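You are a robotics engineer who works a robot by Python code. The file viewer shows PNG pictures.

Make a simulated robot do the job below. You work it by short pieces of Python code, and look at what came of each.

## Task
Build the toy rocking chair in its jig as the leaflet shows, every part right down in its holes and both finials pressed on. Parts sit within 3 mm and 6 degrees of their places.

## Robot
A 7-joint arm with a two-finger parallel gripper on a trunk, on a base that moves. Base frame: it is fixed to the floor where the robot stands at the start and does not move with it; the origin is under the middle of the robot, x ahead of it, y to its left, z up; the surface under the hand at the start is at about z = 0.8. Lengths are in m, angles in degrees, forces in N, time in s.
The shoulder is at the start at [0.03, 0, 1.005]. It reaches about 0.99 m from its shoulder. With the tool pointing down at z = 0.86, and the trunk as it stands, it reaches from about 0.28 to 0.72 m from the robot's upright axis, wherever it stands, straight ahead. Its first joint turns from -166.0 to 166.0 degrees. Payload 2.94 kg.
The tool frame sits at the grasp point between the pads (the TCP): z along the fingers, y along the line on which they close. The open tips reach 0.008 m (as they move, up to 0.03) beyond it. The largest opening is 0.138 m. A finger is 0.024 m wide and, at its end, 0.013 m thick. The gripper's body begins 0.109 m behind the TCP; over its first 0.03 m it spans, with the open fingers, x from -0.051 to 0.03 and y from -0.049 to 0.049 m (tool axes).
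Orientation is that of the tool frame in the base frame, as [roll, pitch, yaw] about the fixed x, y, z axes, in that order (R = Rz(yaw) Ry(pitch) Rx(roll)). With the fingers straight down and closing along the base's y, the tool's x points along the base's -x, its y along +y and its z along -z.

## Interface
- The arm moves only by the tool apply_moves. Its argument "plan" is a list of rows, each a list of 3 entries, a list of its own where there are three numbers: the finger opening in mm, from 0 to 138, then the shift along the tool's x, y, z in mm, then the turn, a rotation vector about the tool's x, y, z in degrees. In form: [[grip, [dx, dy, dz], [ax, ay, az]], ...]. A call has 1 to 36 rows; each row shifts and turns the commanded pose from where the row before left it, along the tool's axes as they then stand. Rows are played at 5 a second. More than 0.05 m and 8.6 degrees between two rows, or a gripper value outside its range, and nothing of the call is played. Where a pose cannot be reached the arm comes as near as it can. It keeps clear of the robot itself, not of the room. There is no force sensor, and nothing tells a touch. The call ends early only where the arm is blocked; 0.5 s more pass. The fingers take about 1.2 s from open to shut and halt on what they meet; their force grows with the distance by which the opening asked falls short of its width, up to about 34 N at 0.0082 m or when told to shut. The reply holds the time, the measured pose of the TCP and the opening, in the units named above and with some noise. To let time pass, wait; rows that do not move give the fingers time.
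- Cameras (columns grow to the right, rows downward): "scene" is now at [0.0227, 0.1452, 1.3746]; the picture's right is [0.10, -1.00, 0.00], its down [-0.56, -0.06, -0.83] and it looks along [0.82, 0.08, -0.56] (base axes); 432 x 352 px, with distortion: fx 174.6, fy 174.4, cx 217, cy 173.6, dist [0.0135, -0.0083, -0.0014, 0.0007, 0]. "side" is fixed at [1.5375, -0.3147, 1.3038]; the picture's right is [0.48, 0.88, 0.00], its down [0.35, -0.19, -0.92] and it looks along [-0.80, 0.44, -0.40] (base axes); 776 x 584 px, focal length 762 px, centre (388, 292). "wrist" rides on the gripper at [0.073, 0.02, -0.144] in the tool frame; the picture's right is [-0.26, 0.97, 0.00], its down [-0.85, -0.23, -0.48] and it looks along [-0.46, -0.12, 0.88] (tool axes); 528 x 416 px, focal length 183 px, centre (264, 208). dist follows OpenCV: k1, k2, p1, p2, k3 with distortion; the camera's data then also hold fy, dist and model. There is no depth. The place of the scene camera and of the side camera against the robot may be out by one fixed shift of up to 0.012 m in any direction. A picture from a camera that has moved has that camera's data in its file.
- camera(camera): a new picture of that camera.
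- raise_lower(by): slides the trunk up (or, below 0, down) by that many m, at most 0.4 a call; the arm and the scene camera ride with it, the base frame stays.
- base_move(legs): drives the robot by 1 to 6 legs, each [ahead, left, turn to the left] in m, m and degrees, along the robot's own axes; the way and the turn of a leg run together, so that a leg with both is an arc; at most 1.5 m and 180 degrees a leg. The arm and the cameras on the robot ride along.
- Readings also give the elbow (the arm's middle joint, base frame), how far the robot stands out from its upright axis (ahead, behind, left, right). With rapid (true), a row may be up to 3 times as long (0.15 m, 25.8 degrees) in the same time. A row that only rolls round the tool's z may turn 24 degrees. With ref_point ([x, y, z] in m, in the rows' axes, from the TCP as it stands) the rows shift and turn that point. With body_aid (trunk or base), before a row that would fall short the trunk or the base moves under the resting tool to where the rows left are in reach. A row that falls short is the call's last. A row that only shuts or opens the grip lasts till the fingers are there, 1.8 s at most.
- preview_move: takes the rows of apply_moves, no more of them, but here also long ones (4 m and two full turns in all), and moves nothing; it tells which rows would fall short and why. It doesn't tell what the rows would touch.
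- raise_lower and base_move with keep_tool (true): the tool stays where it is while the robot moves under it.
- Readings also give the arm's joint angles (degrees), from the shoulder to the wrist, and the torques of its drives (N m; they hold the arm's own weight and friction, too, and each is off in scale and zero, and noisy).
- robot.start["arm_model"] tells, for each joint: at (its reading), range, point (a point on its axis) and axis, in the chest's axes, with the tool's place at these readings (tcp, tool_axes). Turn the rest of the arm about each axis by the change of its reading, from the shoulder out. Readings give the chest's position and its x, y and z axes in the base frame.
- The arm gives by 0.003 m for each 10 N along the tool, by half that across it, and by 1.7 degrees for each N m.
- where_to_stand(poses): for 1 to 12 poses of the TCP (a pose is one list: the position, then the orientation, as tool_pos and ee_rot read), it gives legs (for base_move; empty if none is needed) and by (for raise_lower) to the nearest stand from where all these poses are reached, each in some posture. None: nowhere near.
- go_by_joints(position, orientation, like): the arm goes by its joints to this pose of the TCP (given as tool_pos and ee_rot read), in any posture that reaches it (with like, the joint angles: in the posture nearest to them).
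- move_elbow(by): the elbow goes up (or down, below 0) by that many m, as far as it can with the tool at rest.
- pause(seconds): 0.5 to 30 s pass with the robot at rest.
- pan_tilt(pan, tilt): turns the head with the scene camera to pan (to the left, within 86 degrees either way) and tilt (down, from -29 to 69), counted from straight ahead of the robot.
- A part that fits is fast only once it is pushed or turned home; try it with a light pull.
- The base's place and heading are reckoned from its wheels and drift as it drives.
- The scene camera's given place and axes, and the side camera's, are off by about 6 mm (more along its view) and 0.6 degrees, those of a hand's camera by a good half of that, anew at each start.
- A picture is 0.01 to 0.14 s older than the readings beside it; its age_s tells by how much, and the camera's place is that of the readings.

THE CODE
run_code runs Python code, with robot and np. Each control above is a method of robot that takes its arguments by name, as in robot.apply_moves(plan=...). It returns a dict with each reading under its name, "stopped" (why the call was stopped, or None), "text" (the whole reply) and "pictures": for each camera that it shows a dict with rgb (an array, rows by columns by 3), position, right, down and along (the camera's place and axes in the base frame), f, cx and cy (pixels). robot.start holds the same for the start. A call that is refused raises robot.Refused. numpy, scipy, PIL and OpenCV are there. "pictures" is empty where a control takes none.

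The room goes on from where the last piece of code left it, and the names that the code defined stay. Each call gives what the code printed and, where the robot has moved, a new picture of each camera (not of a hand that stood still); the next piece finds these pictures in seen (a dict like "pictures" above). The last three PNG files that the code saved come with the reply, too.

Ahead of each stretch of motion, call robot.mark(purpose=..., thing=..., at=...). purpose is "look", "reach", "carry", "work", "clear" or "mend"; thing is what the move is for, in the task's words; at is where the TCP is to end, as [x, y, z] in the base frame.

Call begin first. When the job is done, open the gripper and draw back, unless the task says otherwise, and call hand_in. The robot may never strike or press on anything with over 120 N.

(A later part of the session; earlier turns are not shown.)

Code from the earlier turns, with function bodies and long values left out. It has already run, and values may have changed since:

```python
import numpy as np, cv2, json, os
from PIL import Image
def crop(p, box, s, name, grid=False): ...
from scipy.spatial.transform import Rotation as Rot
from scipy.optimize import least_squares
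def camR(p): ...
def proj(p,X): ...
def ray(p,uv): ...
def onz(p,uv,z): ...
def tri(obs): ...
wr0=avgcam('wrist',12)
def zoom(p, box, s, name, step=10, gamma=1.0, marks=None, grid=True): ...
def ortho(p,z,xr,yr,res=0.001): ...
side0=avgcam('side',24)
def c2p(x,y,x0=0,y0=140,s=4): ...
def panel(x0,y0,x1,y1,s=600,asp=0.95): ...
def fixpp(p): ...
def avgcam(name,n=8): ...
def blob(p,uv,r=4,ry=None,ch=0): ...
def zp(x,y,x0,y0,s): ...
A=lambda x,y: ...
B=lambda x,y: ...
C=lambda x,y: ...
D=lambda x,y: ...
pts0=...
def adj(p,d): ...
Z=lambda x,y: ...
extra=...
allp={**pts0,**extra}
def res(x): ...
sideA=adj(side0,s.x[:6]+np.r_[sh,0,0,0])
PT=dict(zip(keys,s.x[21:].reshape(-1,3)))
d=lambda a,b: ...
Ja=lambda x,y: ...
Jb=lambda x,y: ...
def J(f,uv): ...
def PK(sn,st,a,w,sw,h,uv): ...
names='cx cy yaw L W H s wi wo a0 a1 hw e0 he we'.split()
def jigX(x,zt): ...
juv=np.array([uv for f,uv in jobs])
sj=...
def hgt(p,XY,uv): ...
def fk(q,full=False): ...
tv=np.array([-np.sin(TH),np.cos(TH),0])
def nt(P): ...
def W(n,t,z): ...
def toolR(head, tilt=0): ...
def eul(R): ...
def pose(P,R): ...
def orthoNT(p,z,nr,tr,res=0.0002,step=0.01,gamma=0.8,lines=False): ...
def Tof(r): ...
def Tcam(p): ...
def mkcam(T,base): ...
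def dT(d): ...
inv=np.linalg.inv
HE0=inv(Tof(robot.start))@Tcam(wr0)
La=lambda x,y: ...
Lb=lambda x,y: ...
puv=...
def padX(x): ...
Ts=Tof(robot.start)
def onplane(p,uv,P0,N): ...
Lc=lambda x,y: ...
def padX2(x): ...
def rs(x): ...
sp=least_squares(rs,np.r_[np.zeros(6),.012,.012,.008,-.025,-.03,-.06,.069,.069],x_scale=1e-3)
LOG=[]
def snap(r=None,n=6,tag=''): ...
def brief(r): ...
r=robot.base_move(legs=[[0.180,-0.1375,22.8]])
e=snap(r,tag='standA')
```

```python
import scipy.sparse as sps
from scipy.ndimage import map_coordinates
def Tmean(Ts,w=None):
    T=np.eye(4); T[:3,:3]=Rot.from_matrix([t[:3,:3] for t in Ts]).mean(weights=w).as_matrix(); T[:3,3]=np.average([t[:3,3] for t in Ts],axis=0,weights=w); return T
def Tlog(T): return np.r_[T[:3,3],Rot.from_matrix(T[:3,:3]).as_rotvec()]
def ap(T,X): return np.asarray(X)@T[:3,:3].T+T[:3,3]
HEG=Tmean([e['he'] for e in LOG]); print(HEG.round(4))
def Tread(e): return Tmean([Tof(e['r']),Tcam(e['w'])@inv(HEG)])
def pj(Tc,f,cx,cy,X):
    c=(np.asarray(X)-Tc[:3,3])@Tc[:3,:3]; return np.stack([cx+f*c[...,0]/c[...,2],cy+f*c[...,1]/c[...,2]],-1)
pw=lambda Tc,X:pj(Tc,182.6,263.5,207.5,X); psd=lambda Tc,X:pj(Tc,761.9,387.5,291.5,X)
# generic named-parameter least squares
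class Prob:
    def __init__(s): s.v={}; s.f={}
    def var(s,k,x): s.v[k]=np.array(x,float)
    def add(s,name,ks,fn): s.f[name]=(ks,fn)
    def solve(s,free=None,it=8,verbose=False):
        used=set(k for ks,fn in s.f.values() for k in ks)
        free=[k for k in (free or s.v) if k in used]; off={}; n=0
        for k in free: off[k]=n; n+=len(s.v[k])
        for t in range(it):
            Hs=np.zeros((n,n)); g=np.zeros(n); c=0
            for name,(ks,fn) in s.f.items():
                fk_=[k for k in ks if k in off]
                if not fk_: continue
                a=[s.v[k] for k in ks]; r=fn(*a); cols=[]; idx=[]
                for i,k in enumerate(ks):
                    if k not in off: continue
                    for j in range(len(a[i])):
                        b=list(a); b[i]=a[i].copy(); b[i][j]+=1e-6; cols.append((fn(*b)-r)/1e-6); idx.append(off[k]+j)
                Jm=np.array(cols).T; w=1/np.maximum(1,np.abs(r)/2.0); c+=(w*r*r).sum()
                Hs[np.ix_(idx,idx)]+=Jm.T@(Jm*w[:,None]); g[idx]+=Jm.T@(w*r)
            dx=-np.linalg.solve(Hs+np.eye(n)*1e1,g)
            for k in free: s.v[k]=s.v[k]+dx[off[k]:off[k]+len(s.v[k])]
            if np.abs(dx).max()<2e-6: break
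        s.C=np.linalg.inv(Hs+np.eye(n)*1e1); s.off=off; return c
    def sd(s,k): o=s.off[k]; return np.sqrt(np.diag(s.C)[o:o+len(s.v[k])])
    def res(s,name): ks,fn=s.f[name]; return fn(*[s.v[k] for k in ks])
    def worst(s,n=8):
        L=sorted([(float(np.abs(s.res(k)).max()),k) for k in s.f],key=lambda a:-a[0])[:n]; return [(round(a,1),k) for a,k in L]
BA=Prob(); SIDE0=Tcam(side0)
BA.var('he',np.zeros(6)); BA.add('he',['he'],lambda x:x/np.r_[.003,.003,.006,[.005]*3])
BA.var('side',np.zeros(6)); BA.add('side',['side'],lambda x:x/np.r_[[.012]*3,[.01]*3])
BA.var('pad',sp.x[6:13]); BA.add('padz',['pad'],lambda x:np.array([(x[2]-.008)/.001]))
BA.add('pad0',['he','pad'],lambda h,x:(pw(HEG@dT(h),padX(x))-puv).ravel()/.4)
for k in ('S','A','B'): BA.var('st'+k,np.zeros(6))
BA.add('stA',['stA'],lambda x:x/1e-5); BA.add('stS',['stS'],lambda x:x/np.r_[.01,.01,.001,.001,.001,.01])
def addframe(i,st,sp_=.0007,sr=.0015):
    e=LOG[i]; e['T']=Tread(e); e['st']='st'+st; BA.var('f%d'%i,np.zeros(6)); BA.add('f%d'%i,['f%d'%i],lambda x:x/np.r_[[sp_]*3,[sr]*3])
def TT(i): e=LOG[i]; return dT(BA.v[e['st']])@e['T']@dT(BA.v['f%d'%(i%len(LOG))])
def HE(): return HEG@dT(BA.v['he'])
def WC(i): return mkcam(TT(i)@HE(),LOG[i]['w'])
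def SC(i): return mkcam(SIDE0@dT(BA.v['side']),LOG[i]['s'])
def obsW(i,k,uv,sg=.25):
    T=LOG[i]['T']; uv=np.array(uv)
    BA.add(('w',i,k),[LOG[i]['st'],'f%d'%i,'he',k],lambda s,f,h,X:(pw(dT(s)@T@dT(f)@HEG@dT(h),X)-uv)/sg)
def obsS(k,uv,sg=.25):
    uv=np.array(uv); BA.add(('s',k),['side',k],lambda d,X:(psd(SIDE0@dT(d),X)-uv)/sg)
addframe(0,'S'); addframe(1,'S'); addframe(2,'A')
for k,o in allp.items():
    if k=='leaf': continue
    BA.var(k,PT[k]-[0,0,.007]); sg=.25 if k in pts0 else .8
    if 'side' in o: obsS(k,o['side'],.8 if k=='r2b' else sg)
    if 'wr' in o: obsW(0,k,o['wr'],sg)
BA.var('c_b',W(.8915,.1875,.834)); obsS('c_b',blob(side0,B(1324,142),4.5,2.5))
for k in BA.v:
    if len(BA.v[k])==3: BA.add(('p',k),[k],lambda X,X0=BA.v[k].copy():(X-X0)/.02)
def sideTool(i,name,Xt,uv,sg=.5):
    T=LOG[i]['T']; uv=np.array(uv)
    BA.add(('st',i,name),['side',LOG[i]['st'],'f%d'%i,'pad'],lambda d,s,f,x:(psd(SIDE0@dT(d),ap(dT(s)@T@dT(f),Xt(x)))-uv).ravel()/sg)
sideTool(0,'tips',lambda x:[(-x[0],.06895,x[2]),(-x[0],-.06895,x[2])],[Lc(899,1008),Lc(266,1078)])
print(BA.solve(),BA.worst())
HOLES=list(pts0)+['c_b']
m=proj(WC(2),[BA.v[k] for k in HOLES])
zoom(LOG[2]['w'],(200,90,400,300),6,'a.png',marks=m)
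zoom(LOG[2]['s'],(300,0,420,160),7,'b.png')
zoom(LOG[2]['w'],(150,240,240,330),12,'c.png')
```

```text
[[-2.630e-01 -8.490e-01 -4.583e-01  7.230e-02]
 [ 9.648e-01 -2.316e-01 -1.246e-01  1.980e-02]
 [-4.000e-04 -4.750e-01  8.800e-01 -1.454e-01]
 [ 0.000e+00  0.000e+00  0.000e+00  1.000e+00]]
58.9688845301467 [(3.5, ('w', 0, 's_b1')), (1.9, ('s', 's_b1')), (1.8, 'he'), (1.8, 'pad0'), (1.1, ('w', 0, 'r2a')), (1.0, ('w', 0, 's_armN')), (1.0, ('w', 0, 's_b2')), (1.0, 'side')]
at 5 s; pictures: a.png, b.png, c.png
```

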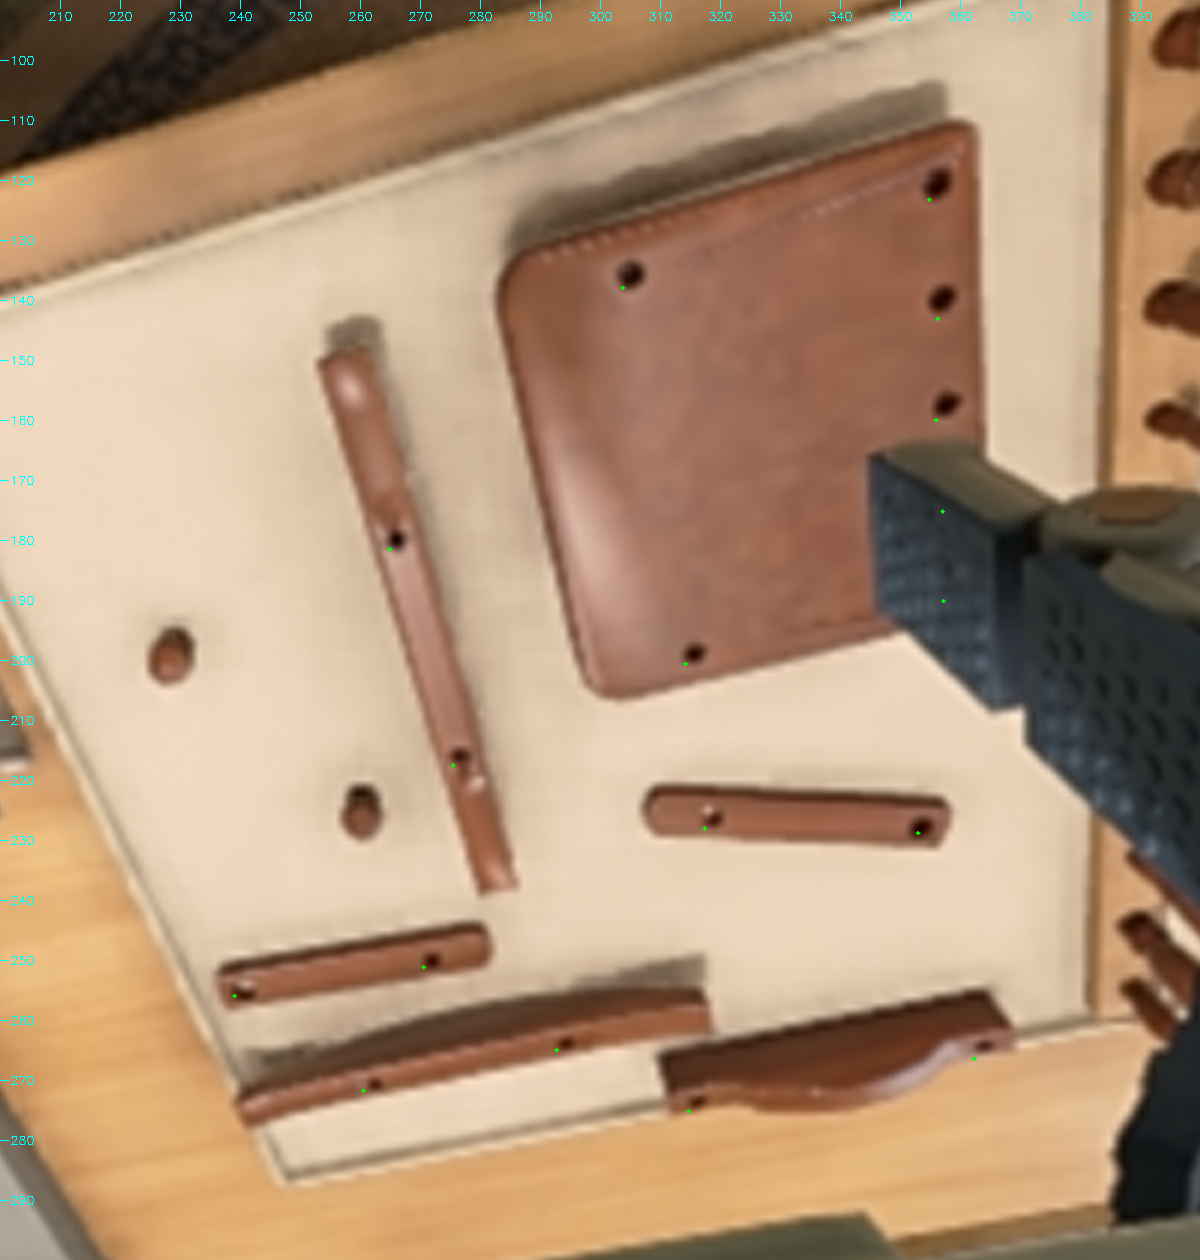

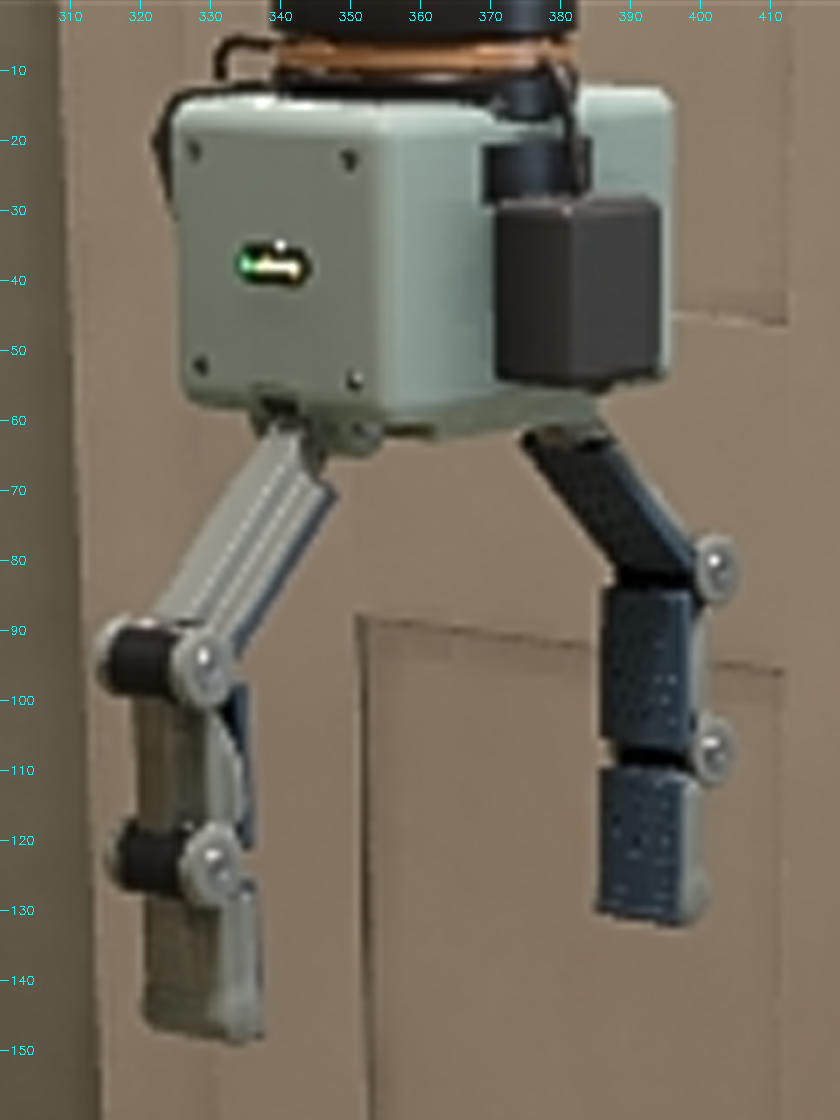

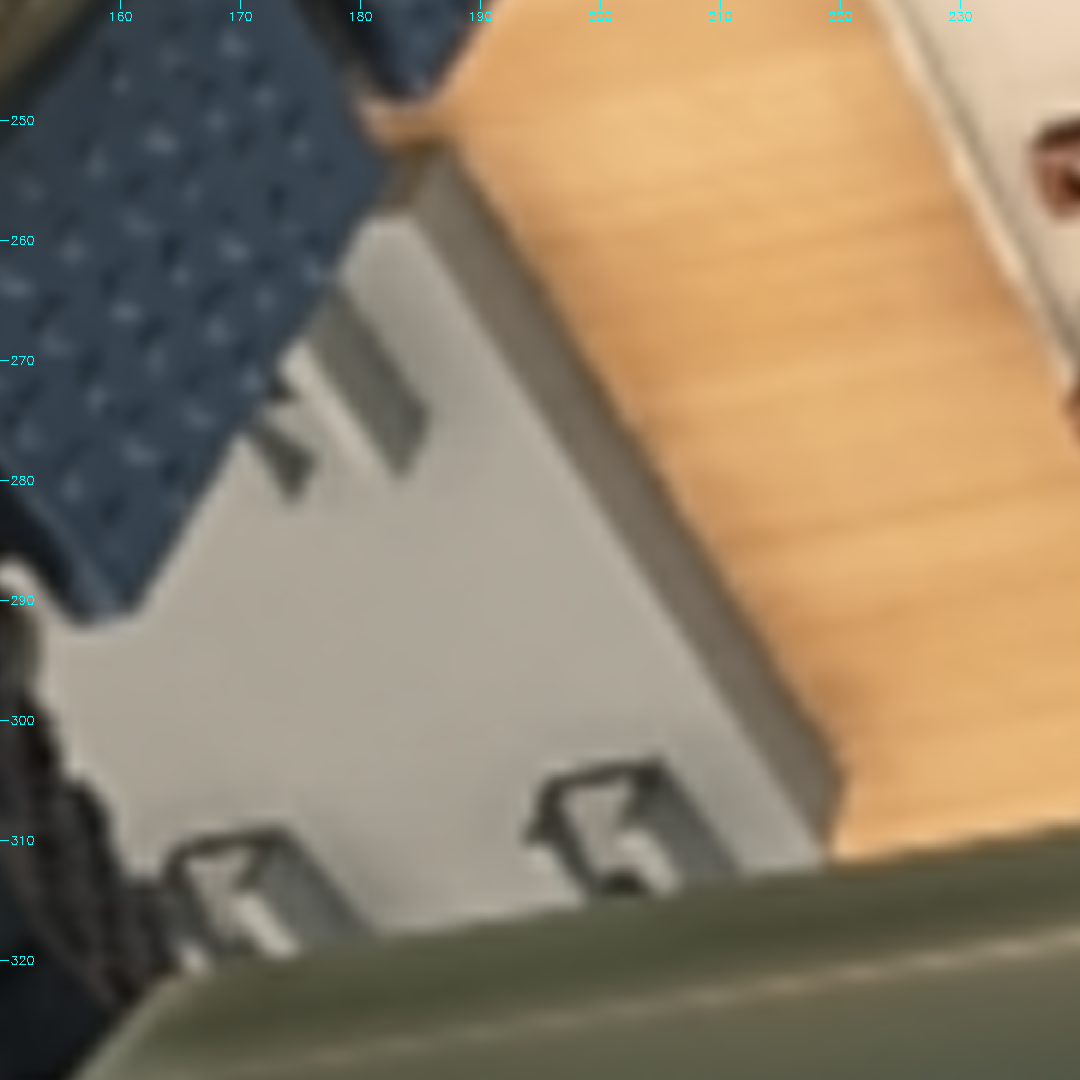

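```python
def autoW(i,ks,r=3,shift=(0,0),sg=.25,show=False):
    c=WC(i); out=[]
    for k in ks:
        u0=proj(c,BA.v[k])+shift; dist=np.linalg.norm(BA.v[k]-c['position'])
        rr=max(r,.0062*182.6/dist)
        uv=blob(LOG[i]['w'],u0,rr,rr); obsW(i,k,uv,sg); out.append(uv)
    return np.array(out)
autoW(2,['s_armN','s_armF','s_b0','s_b1','s_b2','r1a','a1b','a2s'],shift=(1.2,-2))
E=lambda x,y:zp(x,y,200,90,6)
for k,uv in dict(r1b=E(459,756),r2a=E(373,1084),r2b=E(565,1043),c_a=E(696,1102),c_b=E(983,1046),a1s=E(712,817),a2b=E(245,992)).items(): obsW(2,k,uv,.4)
autoW(1,['s_armN','s_armF','s_b0','s_b1','s_b2','r1a','a1s','a2s','a2b'])
BA.var('jig',np.r_[sj.x,.803])
def jq(x): return dict(zip(names+['zt'],x))
def jT(x):
    T=np.eye(4); T[:3,:3]=Rot.from_euler('z',x[2]).as_matrix(); T[:3,3]=[x[0],x[1],x[-1]]; return T
BA.add('jigS',['side','jig'],lambda d,x:(psd(SIDE0@dT(d),jigX(x[:-1],x[-1]))-juv).ravel()/.5)
def obsJig(i,name,fn,uv,sg=.5):
    T=LOG[i]['T']; uv=np.array(uv)
    BA.add(('j',i,name),[LOG[i]['st'],'f%d'%i,'he','jig'],lambda s,f,h,x:(pw(dT(s)@T@dT(f)@HEG@dT(h),ap(jT(x),fn(jq(x))))-uv).ravel()/sg)
F=lambda x,y:zp(x,y,150,240,12)
obsJig(2,'c',lambda q:[(-q['L'],q['W'],q['H']),(-q['L'],q['W'],0),(q['L'],q['W'],0),(-q['a0'],q['s']+q['wo'],q['H']+q['hw']),(-q['a0'],q['s']+q['wo'],q['H']),(q['a0'],q['s']+q['wo'],q['H']),(q['a0'],-q['s']+q['wo'],q['H'])],[F(411,217),F(448,143),F(845,775),F(402,480),F(431,412),F(660,757),F(284,829)])
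G=lambda x,y:zp(x,y,300,0,7)
sideTool(2,'tips',lambda x:[(-x[0],.06895,x[2]),(x[0],.06895,x[2]),(-x[0],-.06895,x[2])],[G(683,926),G(595,913),G(262,1036)])
BA.var('kn',[.014,.0825,-.03,-.07])
def sideKn(i,uv):
    T=LOG[i]['T']; uv=np.array(uv)
    BA.add(('kn',i),['side',LOG[i]['st'],'f%d'%i,'kn'],lambda d,s,f,x:(psd(SIDE0@dT(d),ap(dT(s)@T@dT(f),[(-x[0],x[1],x[2]),(-x[0],x[1],x[3]),(-x[0],-x[1],x[2]),(-x[0],-x[1],x[3])]))-uv).ravel()/.4)
sideKn(0,[Lc(951,820),Lc(953,618),Lc(189,892),Lc(173,683)]); sideKn(2,[G(715,751),G(718,568),G(219,865),G(207,667)])
print(BA.solve(),BA.worst())
def report(ks=None):
    print('HE',(HE()[:3,3]*1000).round(1),(BA.v['he']*1000).round(1),(BA.sd('he')*1000).round(1))
    print('side',(BA.v['side']*1000).round(1),'stS',(BA.v['stS']*1000).round(1),'pad',(BA.v['pad']*1000).round(1))
    x=BA.v['jig']; print('jig',(nt(jT(x)[:3,3])*1000).round(1),round(np.degrees(x[2]),2),{k:round(float(v)*1000,1) for k,v in list(jq(x).items())[3:]},(BA.sd('jig')[[0,1,2,-1]]*1000).round(1))
    for k in ks or []: print(k,(nt(BA.v[k])*1000).round(1))
report(HOLES+list(extra)[:-1]); print(BA.v['kn'])
```

```text
148.9474093355843 [(5.0, ('s', 's_b1')), (2.5, 'jigS'), (2.2, ('j', 2, 'c')), (2.1, 'pad0'), (1.9, 'side'), (1.7, ('st', 2, 'tips')), (1.5, 'he'), (1.4, ('s', 's_armN'))]
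HE [  66.5   16.  -138.4] [-2.2  2.5  9.3  4.2 -0.4 -2.9] [0.3 0.6 0.9 2.1 2.1 1. ]
side [13.2 -1.8 22.3 -1.4 -6.9 -0.1] stS [-1.5 -0.3 -0.   0.  -0.2  6.2] pad [ 11.4  11.2   7.9 -25.9 -32.3 -65.4  69.5]
jig [ 869.2 -357.4  803.1] 23.21 {'L': 123.5, 'W': 92.9, 'H': 26.8, 's': 54.4, 'wi': 10.1, 'wo': 16.5, 'a0': 65.0, 'a1': 117.1, 'hw': 19.9, 'e0': 110.1, 'he': 24.1, 'we': 9.0, 'zt': 803.1} [2.2 1.5 2.8 1.8]
s_armN [526.   86.2 851.3]
s_armF [652.1  88.3 851. ]
s_b0 [524.7 172.3 851.4]
s_b1 [556.1 172.7 852.5]
s_b2 [587.8 172.8 851.8]
s_b3 [620.  172.5 851.4]
s_b4 [651.6 171.9 851.7]
r1a [ 5.920e+02 -8.000e-01  8.348e+02]
r1b [6.811e+02 8.000e-01 8.355e+02]
r2a [839.4 -76.8 834.4]
r2b [836.2  12.1 834.6]
a1s [746.5  92.  818. ]
a1b [773.2 173.5 817.9]
a2s [790.3 -36.5 817.9]
a2b [ 785.5 -122.1  817.6]
c_a [888.6  63.5 834.5]
c_b [886.6 189.8 834.4]
p2 [585.  255.4 980.6]
p3 [621.3 257.1 951.4]
p4 [659.2 256.7 979.7]
p5 [696.7 257.9 951.6]
p8 [809.1 258.9 951.4]
p0 [508.9 253.7 892.9]
p1 [546.1 254.1 892.7]
[ 0.01178418  0.08220215 -0.02912137 -0.06864743]
at 5 s; pictures: none, as the robot has not moved
```

```python
from scipy.spatial.transform import Slerp
def mkT(P,R):
    T=np.eye(4); T[:3,:3]=R; T[:3,3]=P; return T
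def TP(P,R,off):  # tool pose that puts tool point `off` at P
    return mkT(np.asarray(P)-R@np.asarray(off,float),R)
def shift(T,d):
    T=T.copy(); T[:3,3]+=d; return T
ST={'cmd':Tread(LOG[-1]),'grip':138.,'st':'A'}
def toRep(T): return inv(dT(BA.v['st'+ST['st']]))@T     # world -> reported frame
def toW(T): return dT(BA.v['st'+ST['st']])@T
def cmdW(): return toW(ST['cmd'])
def path(Ts,v=40.,w=7.,blend=0.05,vend=None,acc=14.):
    # smooth path through poses Ts (first = present); returns list of poses, one per row, and path parameter
    P=np.array([T[:3,3] for T in Ts]); Rs=Rot.from_matrix([T[:3,:3] for T in Ts]); n=len(Ts)
    L=np.array([max(np.linalg.norm(P[i+1]-P[i]),np.degrees((Rs[i].inv()*Rs[i+1]).magnitude())/w*v/1000,1e-6) for i in range(n-1)])
    S=np.r_[0,np.cumsum(L)]; sl=Slerp(S,Rs)
    lin=lambda s:np.array([np.interp(s,S,P[:,j]) for j in range(3)])
    bl=np.broadcast_to(blend,(max(n-2,0),))
    def at(s):
        for i in range(1,n-1):
            b=min(bl[i-1],L[i-1]*(.5 if i>1 else .8),L[i]*(.5 if i<n-2 else .8))
            if abs(s-S[i])<b:
                u=(s-S[i]+b)/(2*b); p=(1-u)**2*lin(S[i]-b)+2*u*(1-u)*P[i]+u*u*lin(S[i]+b)
                ra=Slerp([0,1],Rot.concatenate([sl(S[i]-b),Rs[i]]))(u); rb=Slerp([0,1],Rot.concatenate([Rs[i],sl(S[i]+b)]))(u)
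                return mkT(p,Slerp([0,1],Rot.concatenate([ra,rb]))(u).as_matrix())
        return mkT(lin(s),sl(min(s,S[-1])).as_matrix())
    tot=S[-1]*1000
    for N in range(1,200):
        k=np.arange(N); st=np.minimum(v,np.minimum(acc*(k+.6),(vend or acc)*(N-k-.4)))
        if st.sum()>=tot: break
    ss=np.cumsum(st)/st.sum()*S[-1]
    return [at(s) for s in ss], np.interp(ss,S,np.arange(n))
def rows_of(T0,Ts,grips):
    rows=[]
    for T,g in zip(Ts,grips):
        d=Tlog(inv(T0)@T); rows.append([float(g),[round(float(a)*1000,3) for a in d[:3]],[round(float(np.degrees(a)),4) for a in d[3:]]]); T0=T
    return rows
def plan(Ws,grip=None,gat=0.,**kw):
    Ts,u=path([ST['cmd']]+[toRep(T) for T in Ws],**kw)
    g=[grip if (grip is not None and uu>=gat) else ST['grip'] for uu in u]
    return Ts,g
def play(Ts,g,tag='',n=6,frame=True):
    rows=rows_of(ST['cmd'],Ts,g)
    for i in range(0,len(rows),36):
        r=robot.apply_moves(plan=rows[i:i+36])
        if r['stopped']: print('STOPPED',r['stopped'],r['text']); break
    ST['cmd']=Ts[-1].copy(); ST['grip']=g[-1]; ST['r']=r
    e=snap(r,n,tag); e['cmd']=ST['cmd'].copy(); addframe(len(LOG)-1,ST['st'])
    d=e['T'][:3,3]-ST['cmd'][:3,3]; a=Rot.from_matrix(e['T'][:3,:3]@ST['cmd'][:3,:3].T).as_rotvec(degrees=True)
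    print('frame',len(LOG)-1,tag,'rows',len(rows),'t',r['time'],'gap',r['finger_gap'],'meas-cmd nt',(nt(d)*1000).round(1),nt(a).round(2),'q',r['joint angles'],'tau',r['joint torques'],'chest z',r['chest position'][2])
    return e
def go(Ws,grip=None,gat=0.,tag='',tail=[],**kw):
    Ts,g=plan(Ws,grip,gat,**kw)
    for gg in tail: Ts.append(Ts[-1]); g.append(gg)
    return play(Ts,g,tag)
def prev(Ws,**kw):
    Ts,g=plan(Ws,**kw); Ts=Ts[::-1][::max(1,-(-len(Ts)//36))][::-1]
    r=robot.preview_move(plan=rows_of(ST['cmd'],Ts,[ST['grip']]*len(Ts))); print(len(g),r['text'])
def mark(p,thing,T): robot.mark(purpose=p,thing=thing,at=[round(float(v),4) for v in toRep(T)[:3,3]])
def headof(d): return np.degrees(np.arctan2(d[1],d[0]))
c1=(BA.v['r1a']+BA.v['r1b'])/2; h1=headof(BA.v['r1b']-BA.v['r1a']); print(nt(c1),h1)
Rg=toolR(h1,15); Tg=TP(c1-[0,0,.019],Rg,[0,0,.028]); Tpre=shift(Tg,[0,0,.05])
JCw=jT(BA.v['jig'])[:3,3]; hj=np.degrees(BA.v['jig'][2])
prev([Tpre,TP(JCw-.055*tv+[0,0,.15],toolR(hj,15),[0,0,.028]),TP(JCw-.055*tv+[0,0,.035],toolR(hj,15),[0,0,.028])])
mark('reach','rocker',Tg)
e=go([shift(Tpre,[0,0,.04]),Tpre],grip=34,tag='pre r1')
i=len(LOG)-1
zoom(e['w'],(130,60,430,330),4,'a.png',marks=proj(WC(i),[BA.v[k] for k in HOLES]))
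zoom(e['s'],(330,150,490,330),6,'b.png')
```

```text
[6.36578170e-01 1.92921627e-05 8.35186064e-01] 23.90770739067895
23 every row is in reach
frame 3 pre r1 rows 8 t 7.5 gap 0.0339 meas-cmd nt [1.  1.1 1.3] [ 0.07  0.09 -0.04] q [-27.0, 37.2, -3.9, 118.2, -17.0, 11.5, 39.5] tau [-1.04, -16.67, -0.67, -3.45, -0.1, -0.44, 0.14] chest z 1.1943
at 7 s; pictures: scene, wrist, side, a.png, b.png
```

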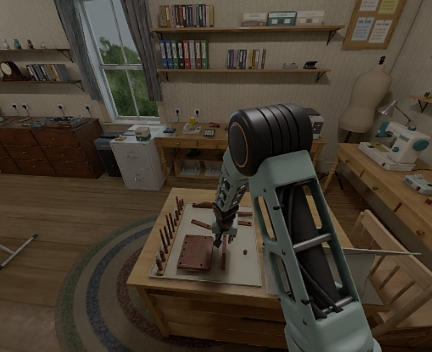

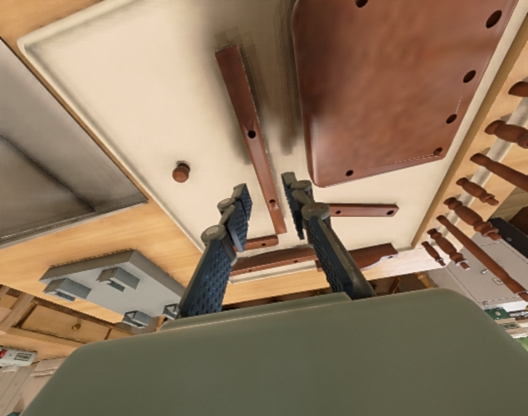

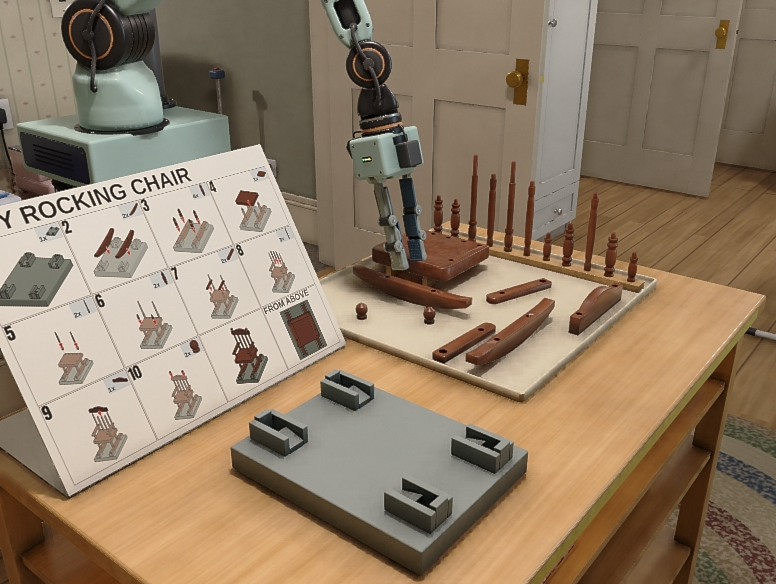

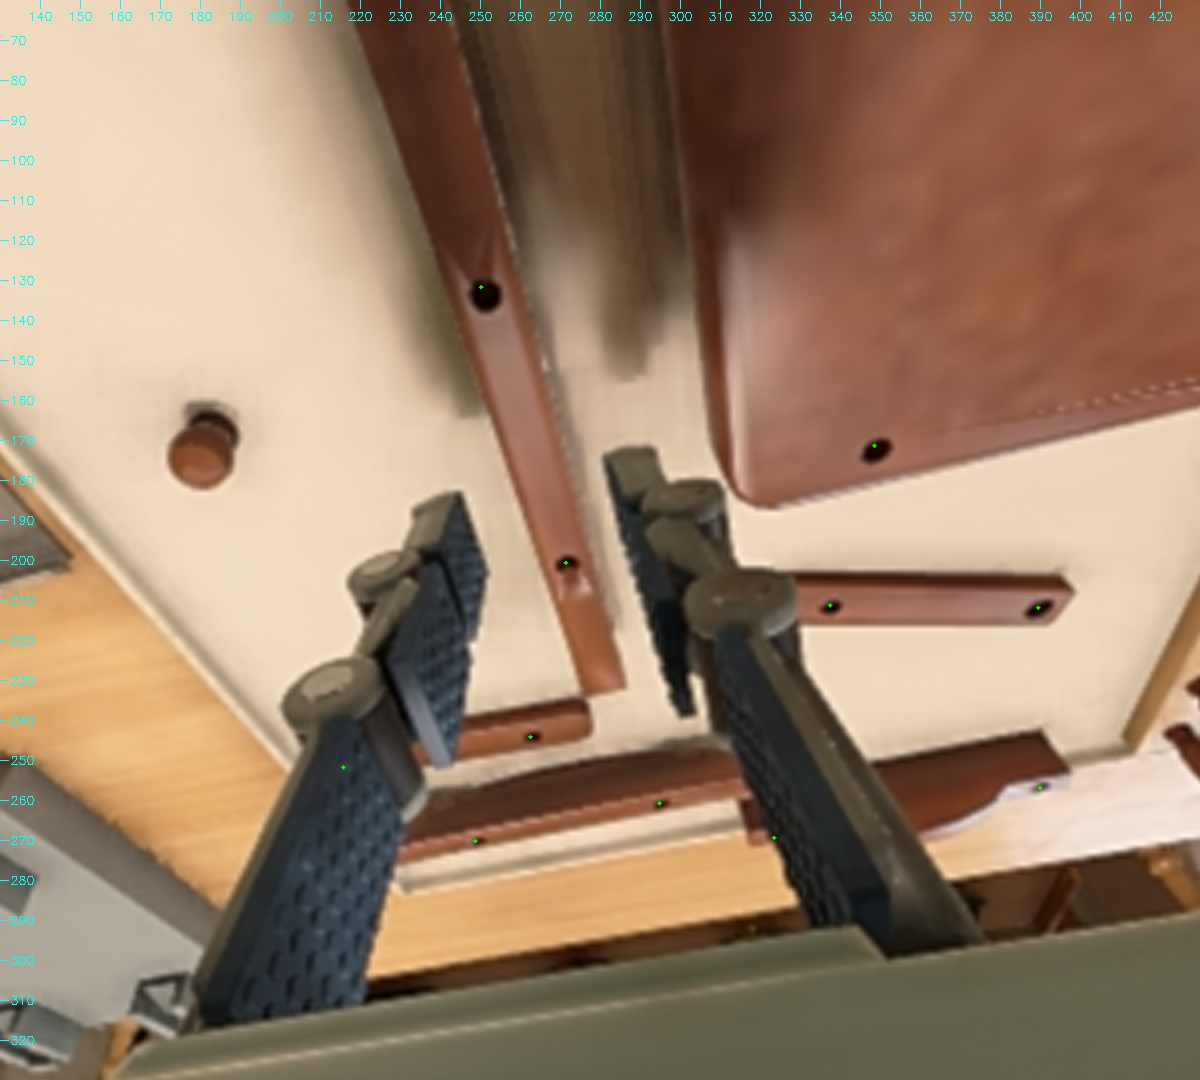

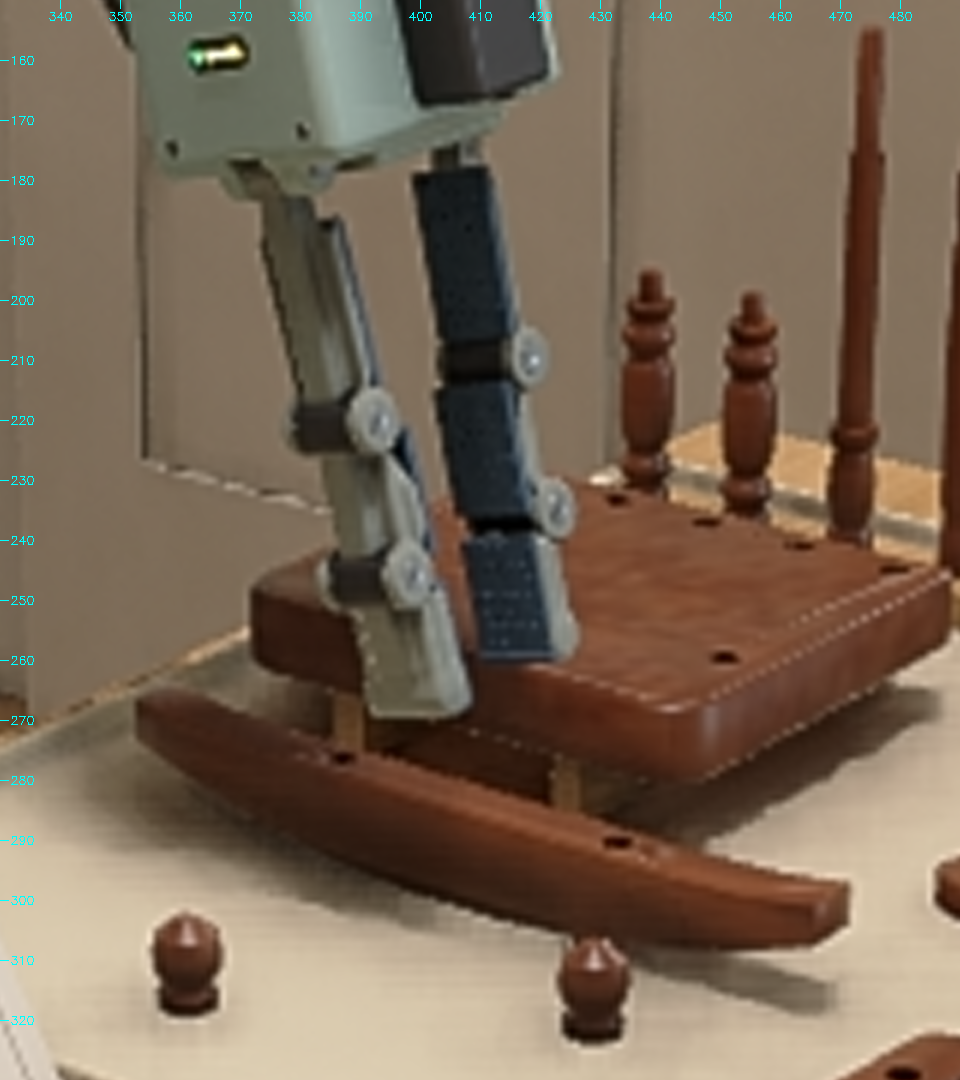

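```python
uv=autoW(3,['r1a','s_armF','a1s','a1b','a2s','s_b1','s_b2','s_b3','s_b4'],shift=(.5,.8))
Hh=lambda x,y:zp(x,y,130,60,4)
for k,u in dict(r1b=Hh(567,564),r2a=Hh(478,841),r2b=Hh(662,804),c_b=Hh(1042,788)).items(): obsW(3,k,u,.4)
def sideKn2(i,uv,gap):
    T=LOG[i]['T']; uv=np.array(uv); BA.var('dz%d'%i,[.02]); dy=(0.1379-gap)/2
    BA.add(('kn',i),['side',LOG[i]['st'],'f%d'%i,'kn','dz%d'%i],lambda d,s,f,x,z:(psd(SIDE0@dT(d),ap(dT(s)@T@dT(f),np.array([(-x[0],x[1]-dy,x[2]),(-x[0],x[1]-dy,x[3]),(-x[0],-x[1]+dy,x[2]),(-x[0],-x[1]+dy,x[3])])+[0,0,z[0]]))-uv).ravel()/.4)
K=lambda x,y:zp(x,y,330,150,6)
sideKn2(3,[K(556,507),K(532,356),K(412,577),K(378,421)],.0339)
def tipsW(i,uv,gap,sel=(0,1,2)):
    uv=np.array(uv)
    BA.add(('tip',i),['he','pad','dz%d'%i],lambda h,x,z:(pw(HEG@dT(h),np.array([(x[0],-gap/2,x[2]+z[0]),(-x[0],-gap/2,x[2]+z[0]),(x[0],gap/2,x[2]+z[0])])[list(sel)])-uv).ravel()/.4)
tipsW(3,[Hh(462,491),Hh(490,573),Hh(602,455)],.0339)
del BA.f[('s','s_b1')]
print(BA.solve(),BA.worst()); report(HOLES); print(BA.v['kn'],BA.v['dz3'],[(BA.v['f%d'%i]*1000).round(1) for i in range(4)])
zoom(LOG[3]['w'],(280,0,528,200),5,'a.png',marks=proj(WC(3),[BA.v[k] for k in HOLES]))
Image.fromarray(orthoNT(WC(3),.845,(.49,.69),(.02,.21),.0002)).save('b.png')
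```

```text
154.29299886495832 [(2.5, 'jigS'), (2.4, 'pad0'), (2.1, ('j', 2, 'c')), (2.1, ('kn', 3)), (1.9, ('st', 2, 'tips')), (1.8, 'side'), (1.6, ('kn', 0)), (1.5, 'he')]
HE [  66.7   16.1 -138.7] [-2.1  2.5  9.   3.3 -0.9 -2.8] [0.3 0.6 0.9 1.8 1.9 1. ]
side [12.9 -1.8 21.5 -1.3 -6.  -0.3] stS [-0.9 -0.3  0.1  0.1 -0.1  7.3] pad [ 11.4  11.2   7.6 -26.1 -32.5 -65.5  69.6]
jig [ 870.1 -357.6  803.6] 23.19 {'L': 123.4, 'W': 93.0, 'H': 26.8, 's': 54.4, 'wi': 10.1, 'wo': 16.5, 'a0': 65.0, 'a1': 117.0, 'hw': 19.9, 'e0': 110.0, 'he': 24.1, 'we': 9.0, 'zt': 803.6} [1.6 1.1 2.5 1.5]
s_armN [526.7  86.4 851.6]
s_armF [653.   88.5 851.3]
s_b0 [525.2 172.4 851.8]
s_b1 [556.4 172.6 852.8]
s_b2 [588.6 173.1 852. ]
s_b3 [620.8 173.  851.7]
s_b4 [651.2 174.7 851.2]
r1a [ 5.930e+02 -6.000e-01  8.352e+02]
r1b [681.8   1.  835.7]
r2a [840.2 -76.4 834.7]
r2b [837.   12.5 835. ]
a1s [747.4  92.3 818.2]
a1b [774.2 173.7 818.2]
a2s [791.  -36.2 818.1]
a2b [ 786.4 -122.   817.9]
c_a [889.5  63.8 834.8]
c_b [887.5 190.5 834.6]
[ 0.01187485  0.08261724 -0.02929348 -0.06882912] [0.02039256] [array([-0.4, -0.6,  0.3,  0.6, -0.2,  0.1]), array([ 0.4,  0.6, -0.4, -0.6,  0.2, -0.3]), array([-0.7,  0.2, -0.1, -0.1, -0.7,  0.1]), array([ 0.6, -0.3,  0. ,  0. , -0.7,  0.3])]
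at 7 s; pictures: a.png, b.png
```

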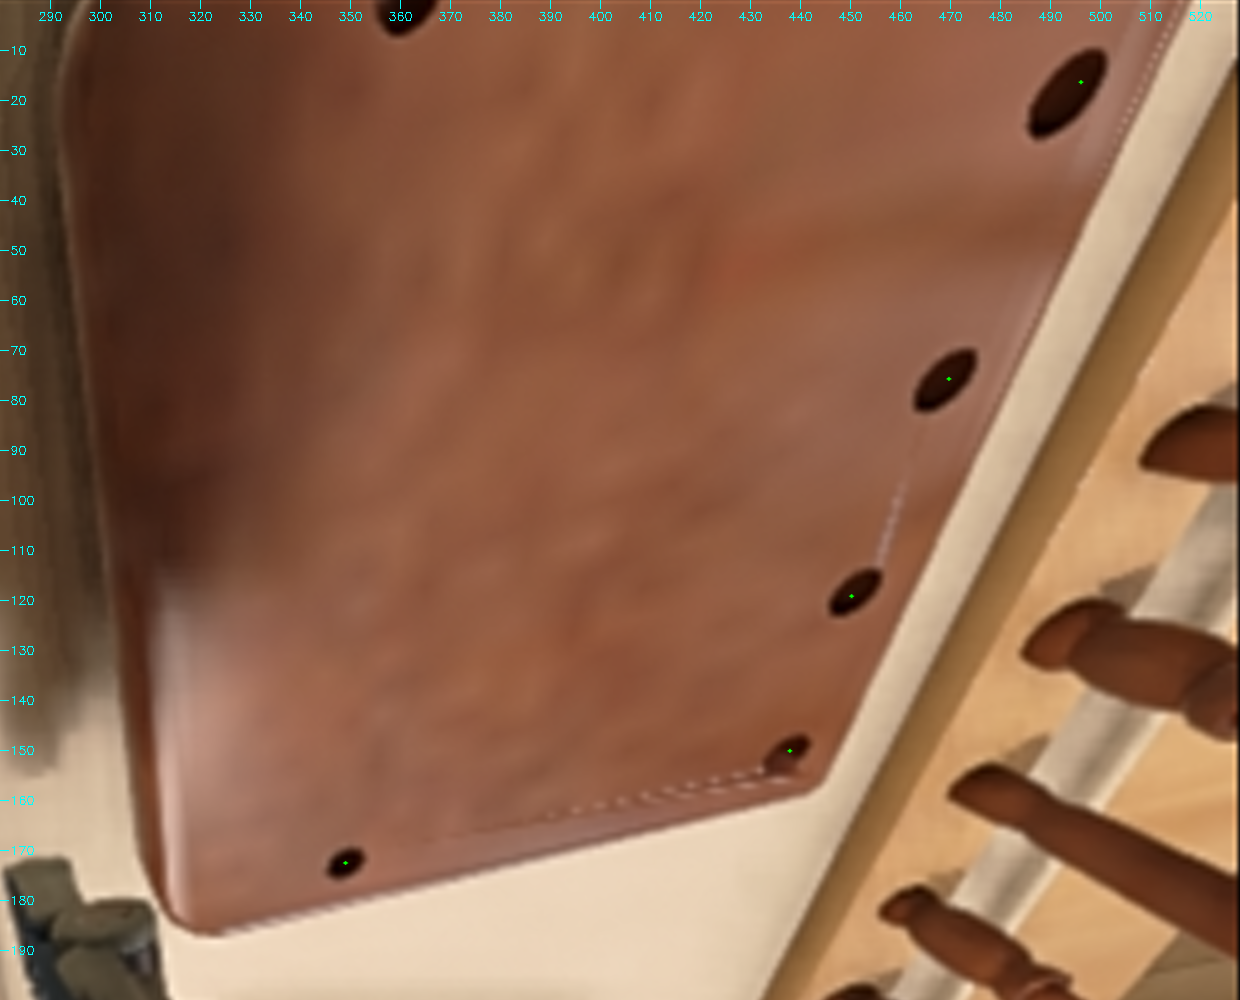

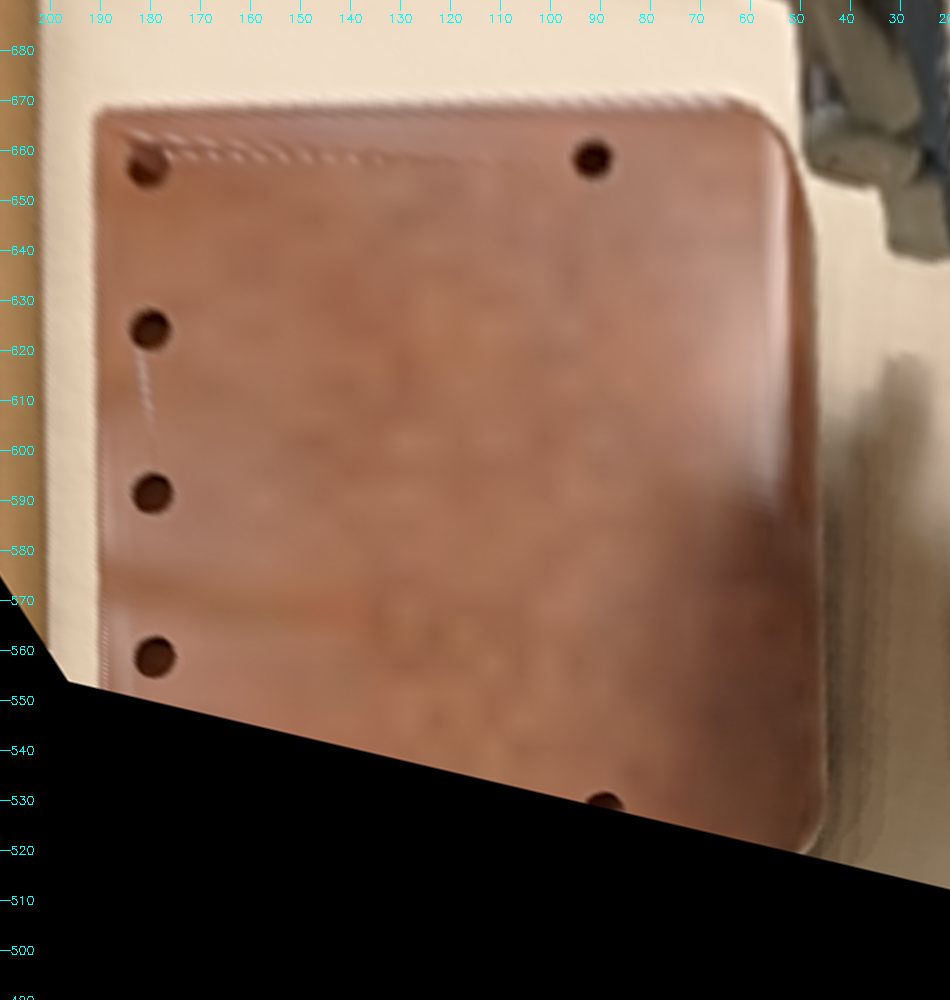

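```python
def samp(p,X,ch=None):
    uv=proj(p,X); im=p['rgbf']
    if ch is None: return np.stack([map_coordinates(im[...,c],[uv[...,1],uv[...,0]],order=1,mode='nearest') for c in range(3)],-1)
    return map_coordinates(im[...,ch],[uv[...,1],uv[...,0]],order=1,mode='nearest')
def holefit(p,X,r0=.0038,search=.004,mask=None):
    X=np.array(X,float); ang=np.linspace(0,2*np.pi,36,endpoint=False); U=np.stack([np.cos(ang),np.sin(ang),0*ang],-1)
    if search>0:
        g=np.arange(-search,search+1e-9,.0004); GX,GY=np.meshgrid(g,g); Cc=X+np.stack([GX,GY,0*GX],-1).reshape(-1,3)
        inner=np.mean([samp(p,Cc[:,None]+U[::3]*r0*f,0).mean(1) for f in (.3,.7)],0); outer=np.median(samp(p,Cc[:,None]+U*r0*1.4,0),axis=1)
        X=Cc[np.argmax(outer-inner)]
    rr=np.linspace(.25,1.9,45)*r0; r=r0
    for it in range(3):
        V=samp(p,X+U[:,None]*rr[None,:,None],0); lo=np.median(V[:,:8]); pts=[]
        for a in range(36):
            if mask is not None and not mask(U[a]): continue
            hi=np.median(V[a,rr>1.35*r0]); 
            if hi<lo+12: continue
            th=(lo+hi)/2; j=np.argmax((V[a]>th)&(rr>.5*r0))
            if j==0: continue
            pts.append(X[:2]+U[a,:2]*np.interp(th,V[a,j-1:j+1],rr[j-1:j+1]))
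        pts=np.array(pts)
        if len(pts)<8: return None
        s=least_squares(lambda x:(np.linalg.norm(pts-x[:2],axis=1)-x[2])*1000,[X[0],X[1],r],loss='cauchy',f_scale=.2,x_scale=1e-3)
        X=np.r_[s.x[:2],X[2]]; r=s.x[2]
    return dict(X=X,uv=proj(p,X),r=r,rms=np.sqrt(np.median(s.fun**2)),n=len(pts))
def autoW(i,ks,search=.003,quiet=False):
    c=WC(i); out=[]
    for k in ks:
        h=holefit(c,BA.v[k],search=search)
        if h is None: print(k,'none'); continue
        obsW(i,k,h['uv'],.2+.6*h['rms']); out.append(h['uv'])
        if not quiet: print(i,k,(nt(h['X']-BA.v[k])*1000).round(1)[:2],'d',round(h['r']*2000,1),'rms',round(h['rms'],2),h['n'])
    return np.array(out)
autoW(3,['r1a','s_armF','a1s','a1b','a2s','s_b1','s_b2','s_b3','s_b4'])
autoW(2,['s_armN','s_armF','s_b0','s_b1','s_b2','r1a','a1b','a2s'],quiet=True)
for i in (0,1): autoW(i,['s_armN','s_armF','s_b0','s_b1','s_b2','r1a','a1s','a2s','a2b'],quiet=True)
BA.f[('w',3,'s_b4')]=(BA.f[('w',3,'s_b4')][0],lambda *a,fn=BA.f[('w',3,'s_b4')][1]:fn(*a)/3)
print(BA.solve(),BA.worst()); report(HOLES); print(BA.v['kn'],BA.v['dz3'],[(BA.v['f%d'%i]*1000).round(1) for i in range(4)])
```

```text
3 r1a [0.6 0. ] d 7.3 rms 0.08 36
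3 s_armF [0.2 0.1] d 7.1 rms 0.07 36
3 a1s [ 0.1 -0.1] d 7.0 rms 0.11 36
3 a1b [-0.2 -0.4] d 8.5 rms 0.16 36
3 a2s [-0.6  0.2] d 7.2 rms 0.09 36
3 s_b1 [ 0.9 -1.2] d 7.9 rms 0.06 36
3 s_b2 [ 0.2 -0.4] d 7.8 rms 0.05 36
3 s_b3 [-0.4  0.4] d 7.7 rms 0.07 36
3 s_b4 [ 0.6 -0.3] d 8.1 rms 0.09 36
152.02340153169774 [(2.5, 'jigS'), (2.4, 'pad0'), (2.2, ('kn', 3)), (2.2, ('j', 2, 'c')), (1.9, ('st', 2, 'tips')), (1.8, 'side'), (1.6, ('kn', 0)), (1.5, 'he')]
HE [  66.6   16.  -138.9] [-2.2  2.6  8.9  4.2 -0.5 -2.9] [0.3 0.6 0.9 1.8 1.9 1. ]
side [12.3 -1.9 22.1 -1.4 -5.4 -0.2] stS [-0.6 -0.2  0.   0.  -0.   7.1] pad [ 11.4  11.2   7.5 -26.3 -32.6 -65.7  69.6]
jig [ 869.7 -357.4  803.5] 23.16 {'L': 123.4, 'W': 93.0, 'H': 26.8, 's': 54.4, 'wi': 10.1, 'wo': 16.5, 'a0': 65.0, 'a1': 117.0, 'hw': 19.9, 'e0': 110.0, 'he': 24.1, 'we': 9.0, 'zt': 803.5} [1.6 1.1 2.5 1.5]
s_armN [526.9  86.5 851.6]
s_armF [653.   88.7 851.3]
s_b0 [525.2 172.3 852.2]
s_b1 [557.1 173.  851.6]
s_b2 [588.6 173.5 851.6]
s_b3 [620.3 174.1 851.3]
s_b4 [651.4 174.5 851.2]
r1a [ 5.933e+02 -5.000e-01  8.353e+02]
r1b [681.8   1.1 835.7]
r2a [840.  -76.2 834.6]
r2b [836.9  12.7 834.9]
a1s [747.4  92.4 818.2]
a1b [774.1 173.9 818.1]
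a2s [790.8 -36.1 817.9]
a2b [ 786.3 -121.8  817.9]
c_a [889.4  64.  834.7]
c_b [887.4 190.8 834.5]
[ 0.01201219  0.08257722 -0.02929599 -0.06880884] [0.02060313] [array([-0.4, -0.6,  0.3,  0.7, -0.2,  0. ]), array([ 0.4,  0.6, -0.3, -0.7,  0.2, -0.2]), array([-0.8,  0.1, -0. , -0.2, -1. ,  0.5]), array([ 0.8, -0.3, -0.2, -0. , -0.4, -0. ])]
at 7 s; pictures: none, as the robot has not moved
```

```python
def rel(Tdes,i=-1):
    i=i%len(LOG); Ta=TT(i); Tc=toW(LOG[i]['cmd'])
    return mkT(Tdes[:3,3]+Tc[:3,3]-Ta[:3,3], Tc[:3,:3]@Ta[:3,:3].T@Tdes[:3,:3])
c1=(BA.v['r1a']+BA.v['r1b'])/2; h1=headof(BA.v['r1b']-BA.v['r1a']); print(nt(c1),h1)
Rg=toolR(h1,15); Tg=TP(c1-[0,0,.019],Rg,[0,0,.028])
e=go([rel(Tg)],tail=[0],tag='grip r1',v=25,vend=8)
i=len(LOG)-1
zoom(e['w'],(150,0,400,300),4,'a.png',marks=proj(WC(i),[BA.v[k] for k in HOLES]))
zoom(e['s'],(330,180,490,330),6,'b.png',marks=proj(SC(i),[BA.v[k] for k in HOLES]))
```

```text
[6.37560659e-01 2.97459281e-04 8.35481630e-01] 23.944778733855497
frame 4 grip r1 rows 6 t 9.5 gap 0.018 meas-cmd nt [ 0.3 -0.5  1.1] [ 0.14  0.14 -0.09] q [-28.8, 44.7, -6.3, 116.8, -16.8, 5.2, 40.5] tau [-0.39, -16.9, -0.9, -3.25, -0.02, -0.42, 0.06] chest z 1.1943
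at 10 s; pictures: scene, wrist, side, a.png, b.png
```

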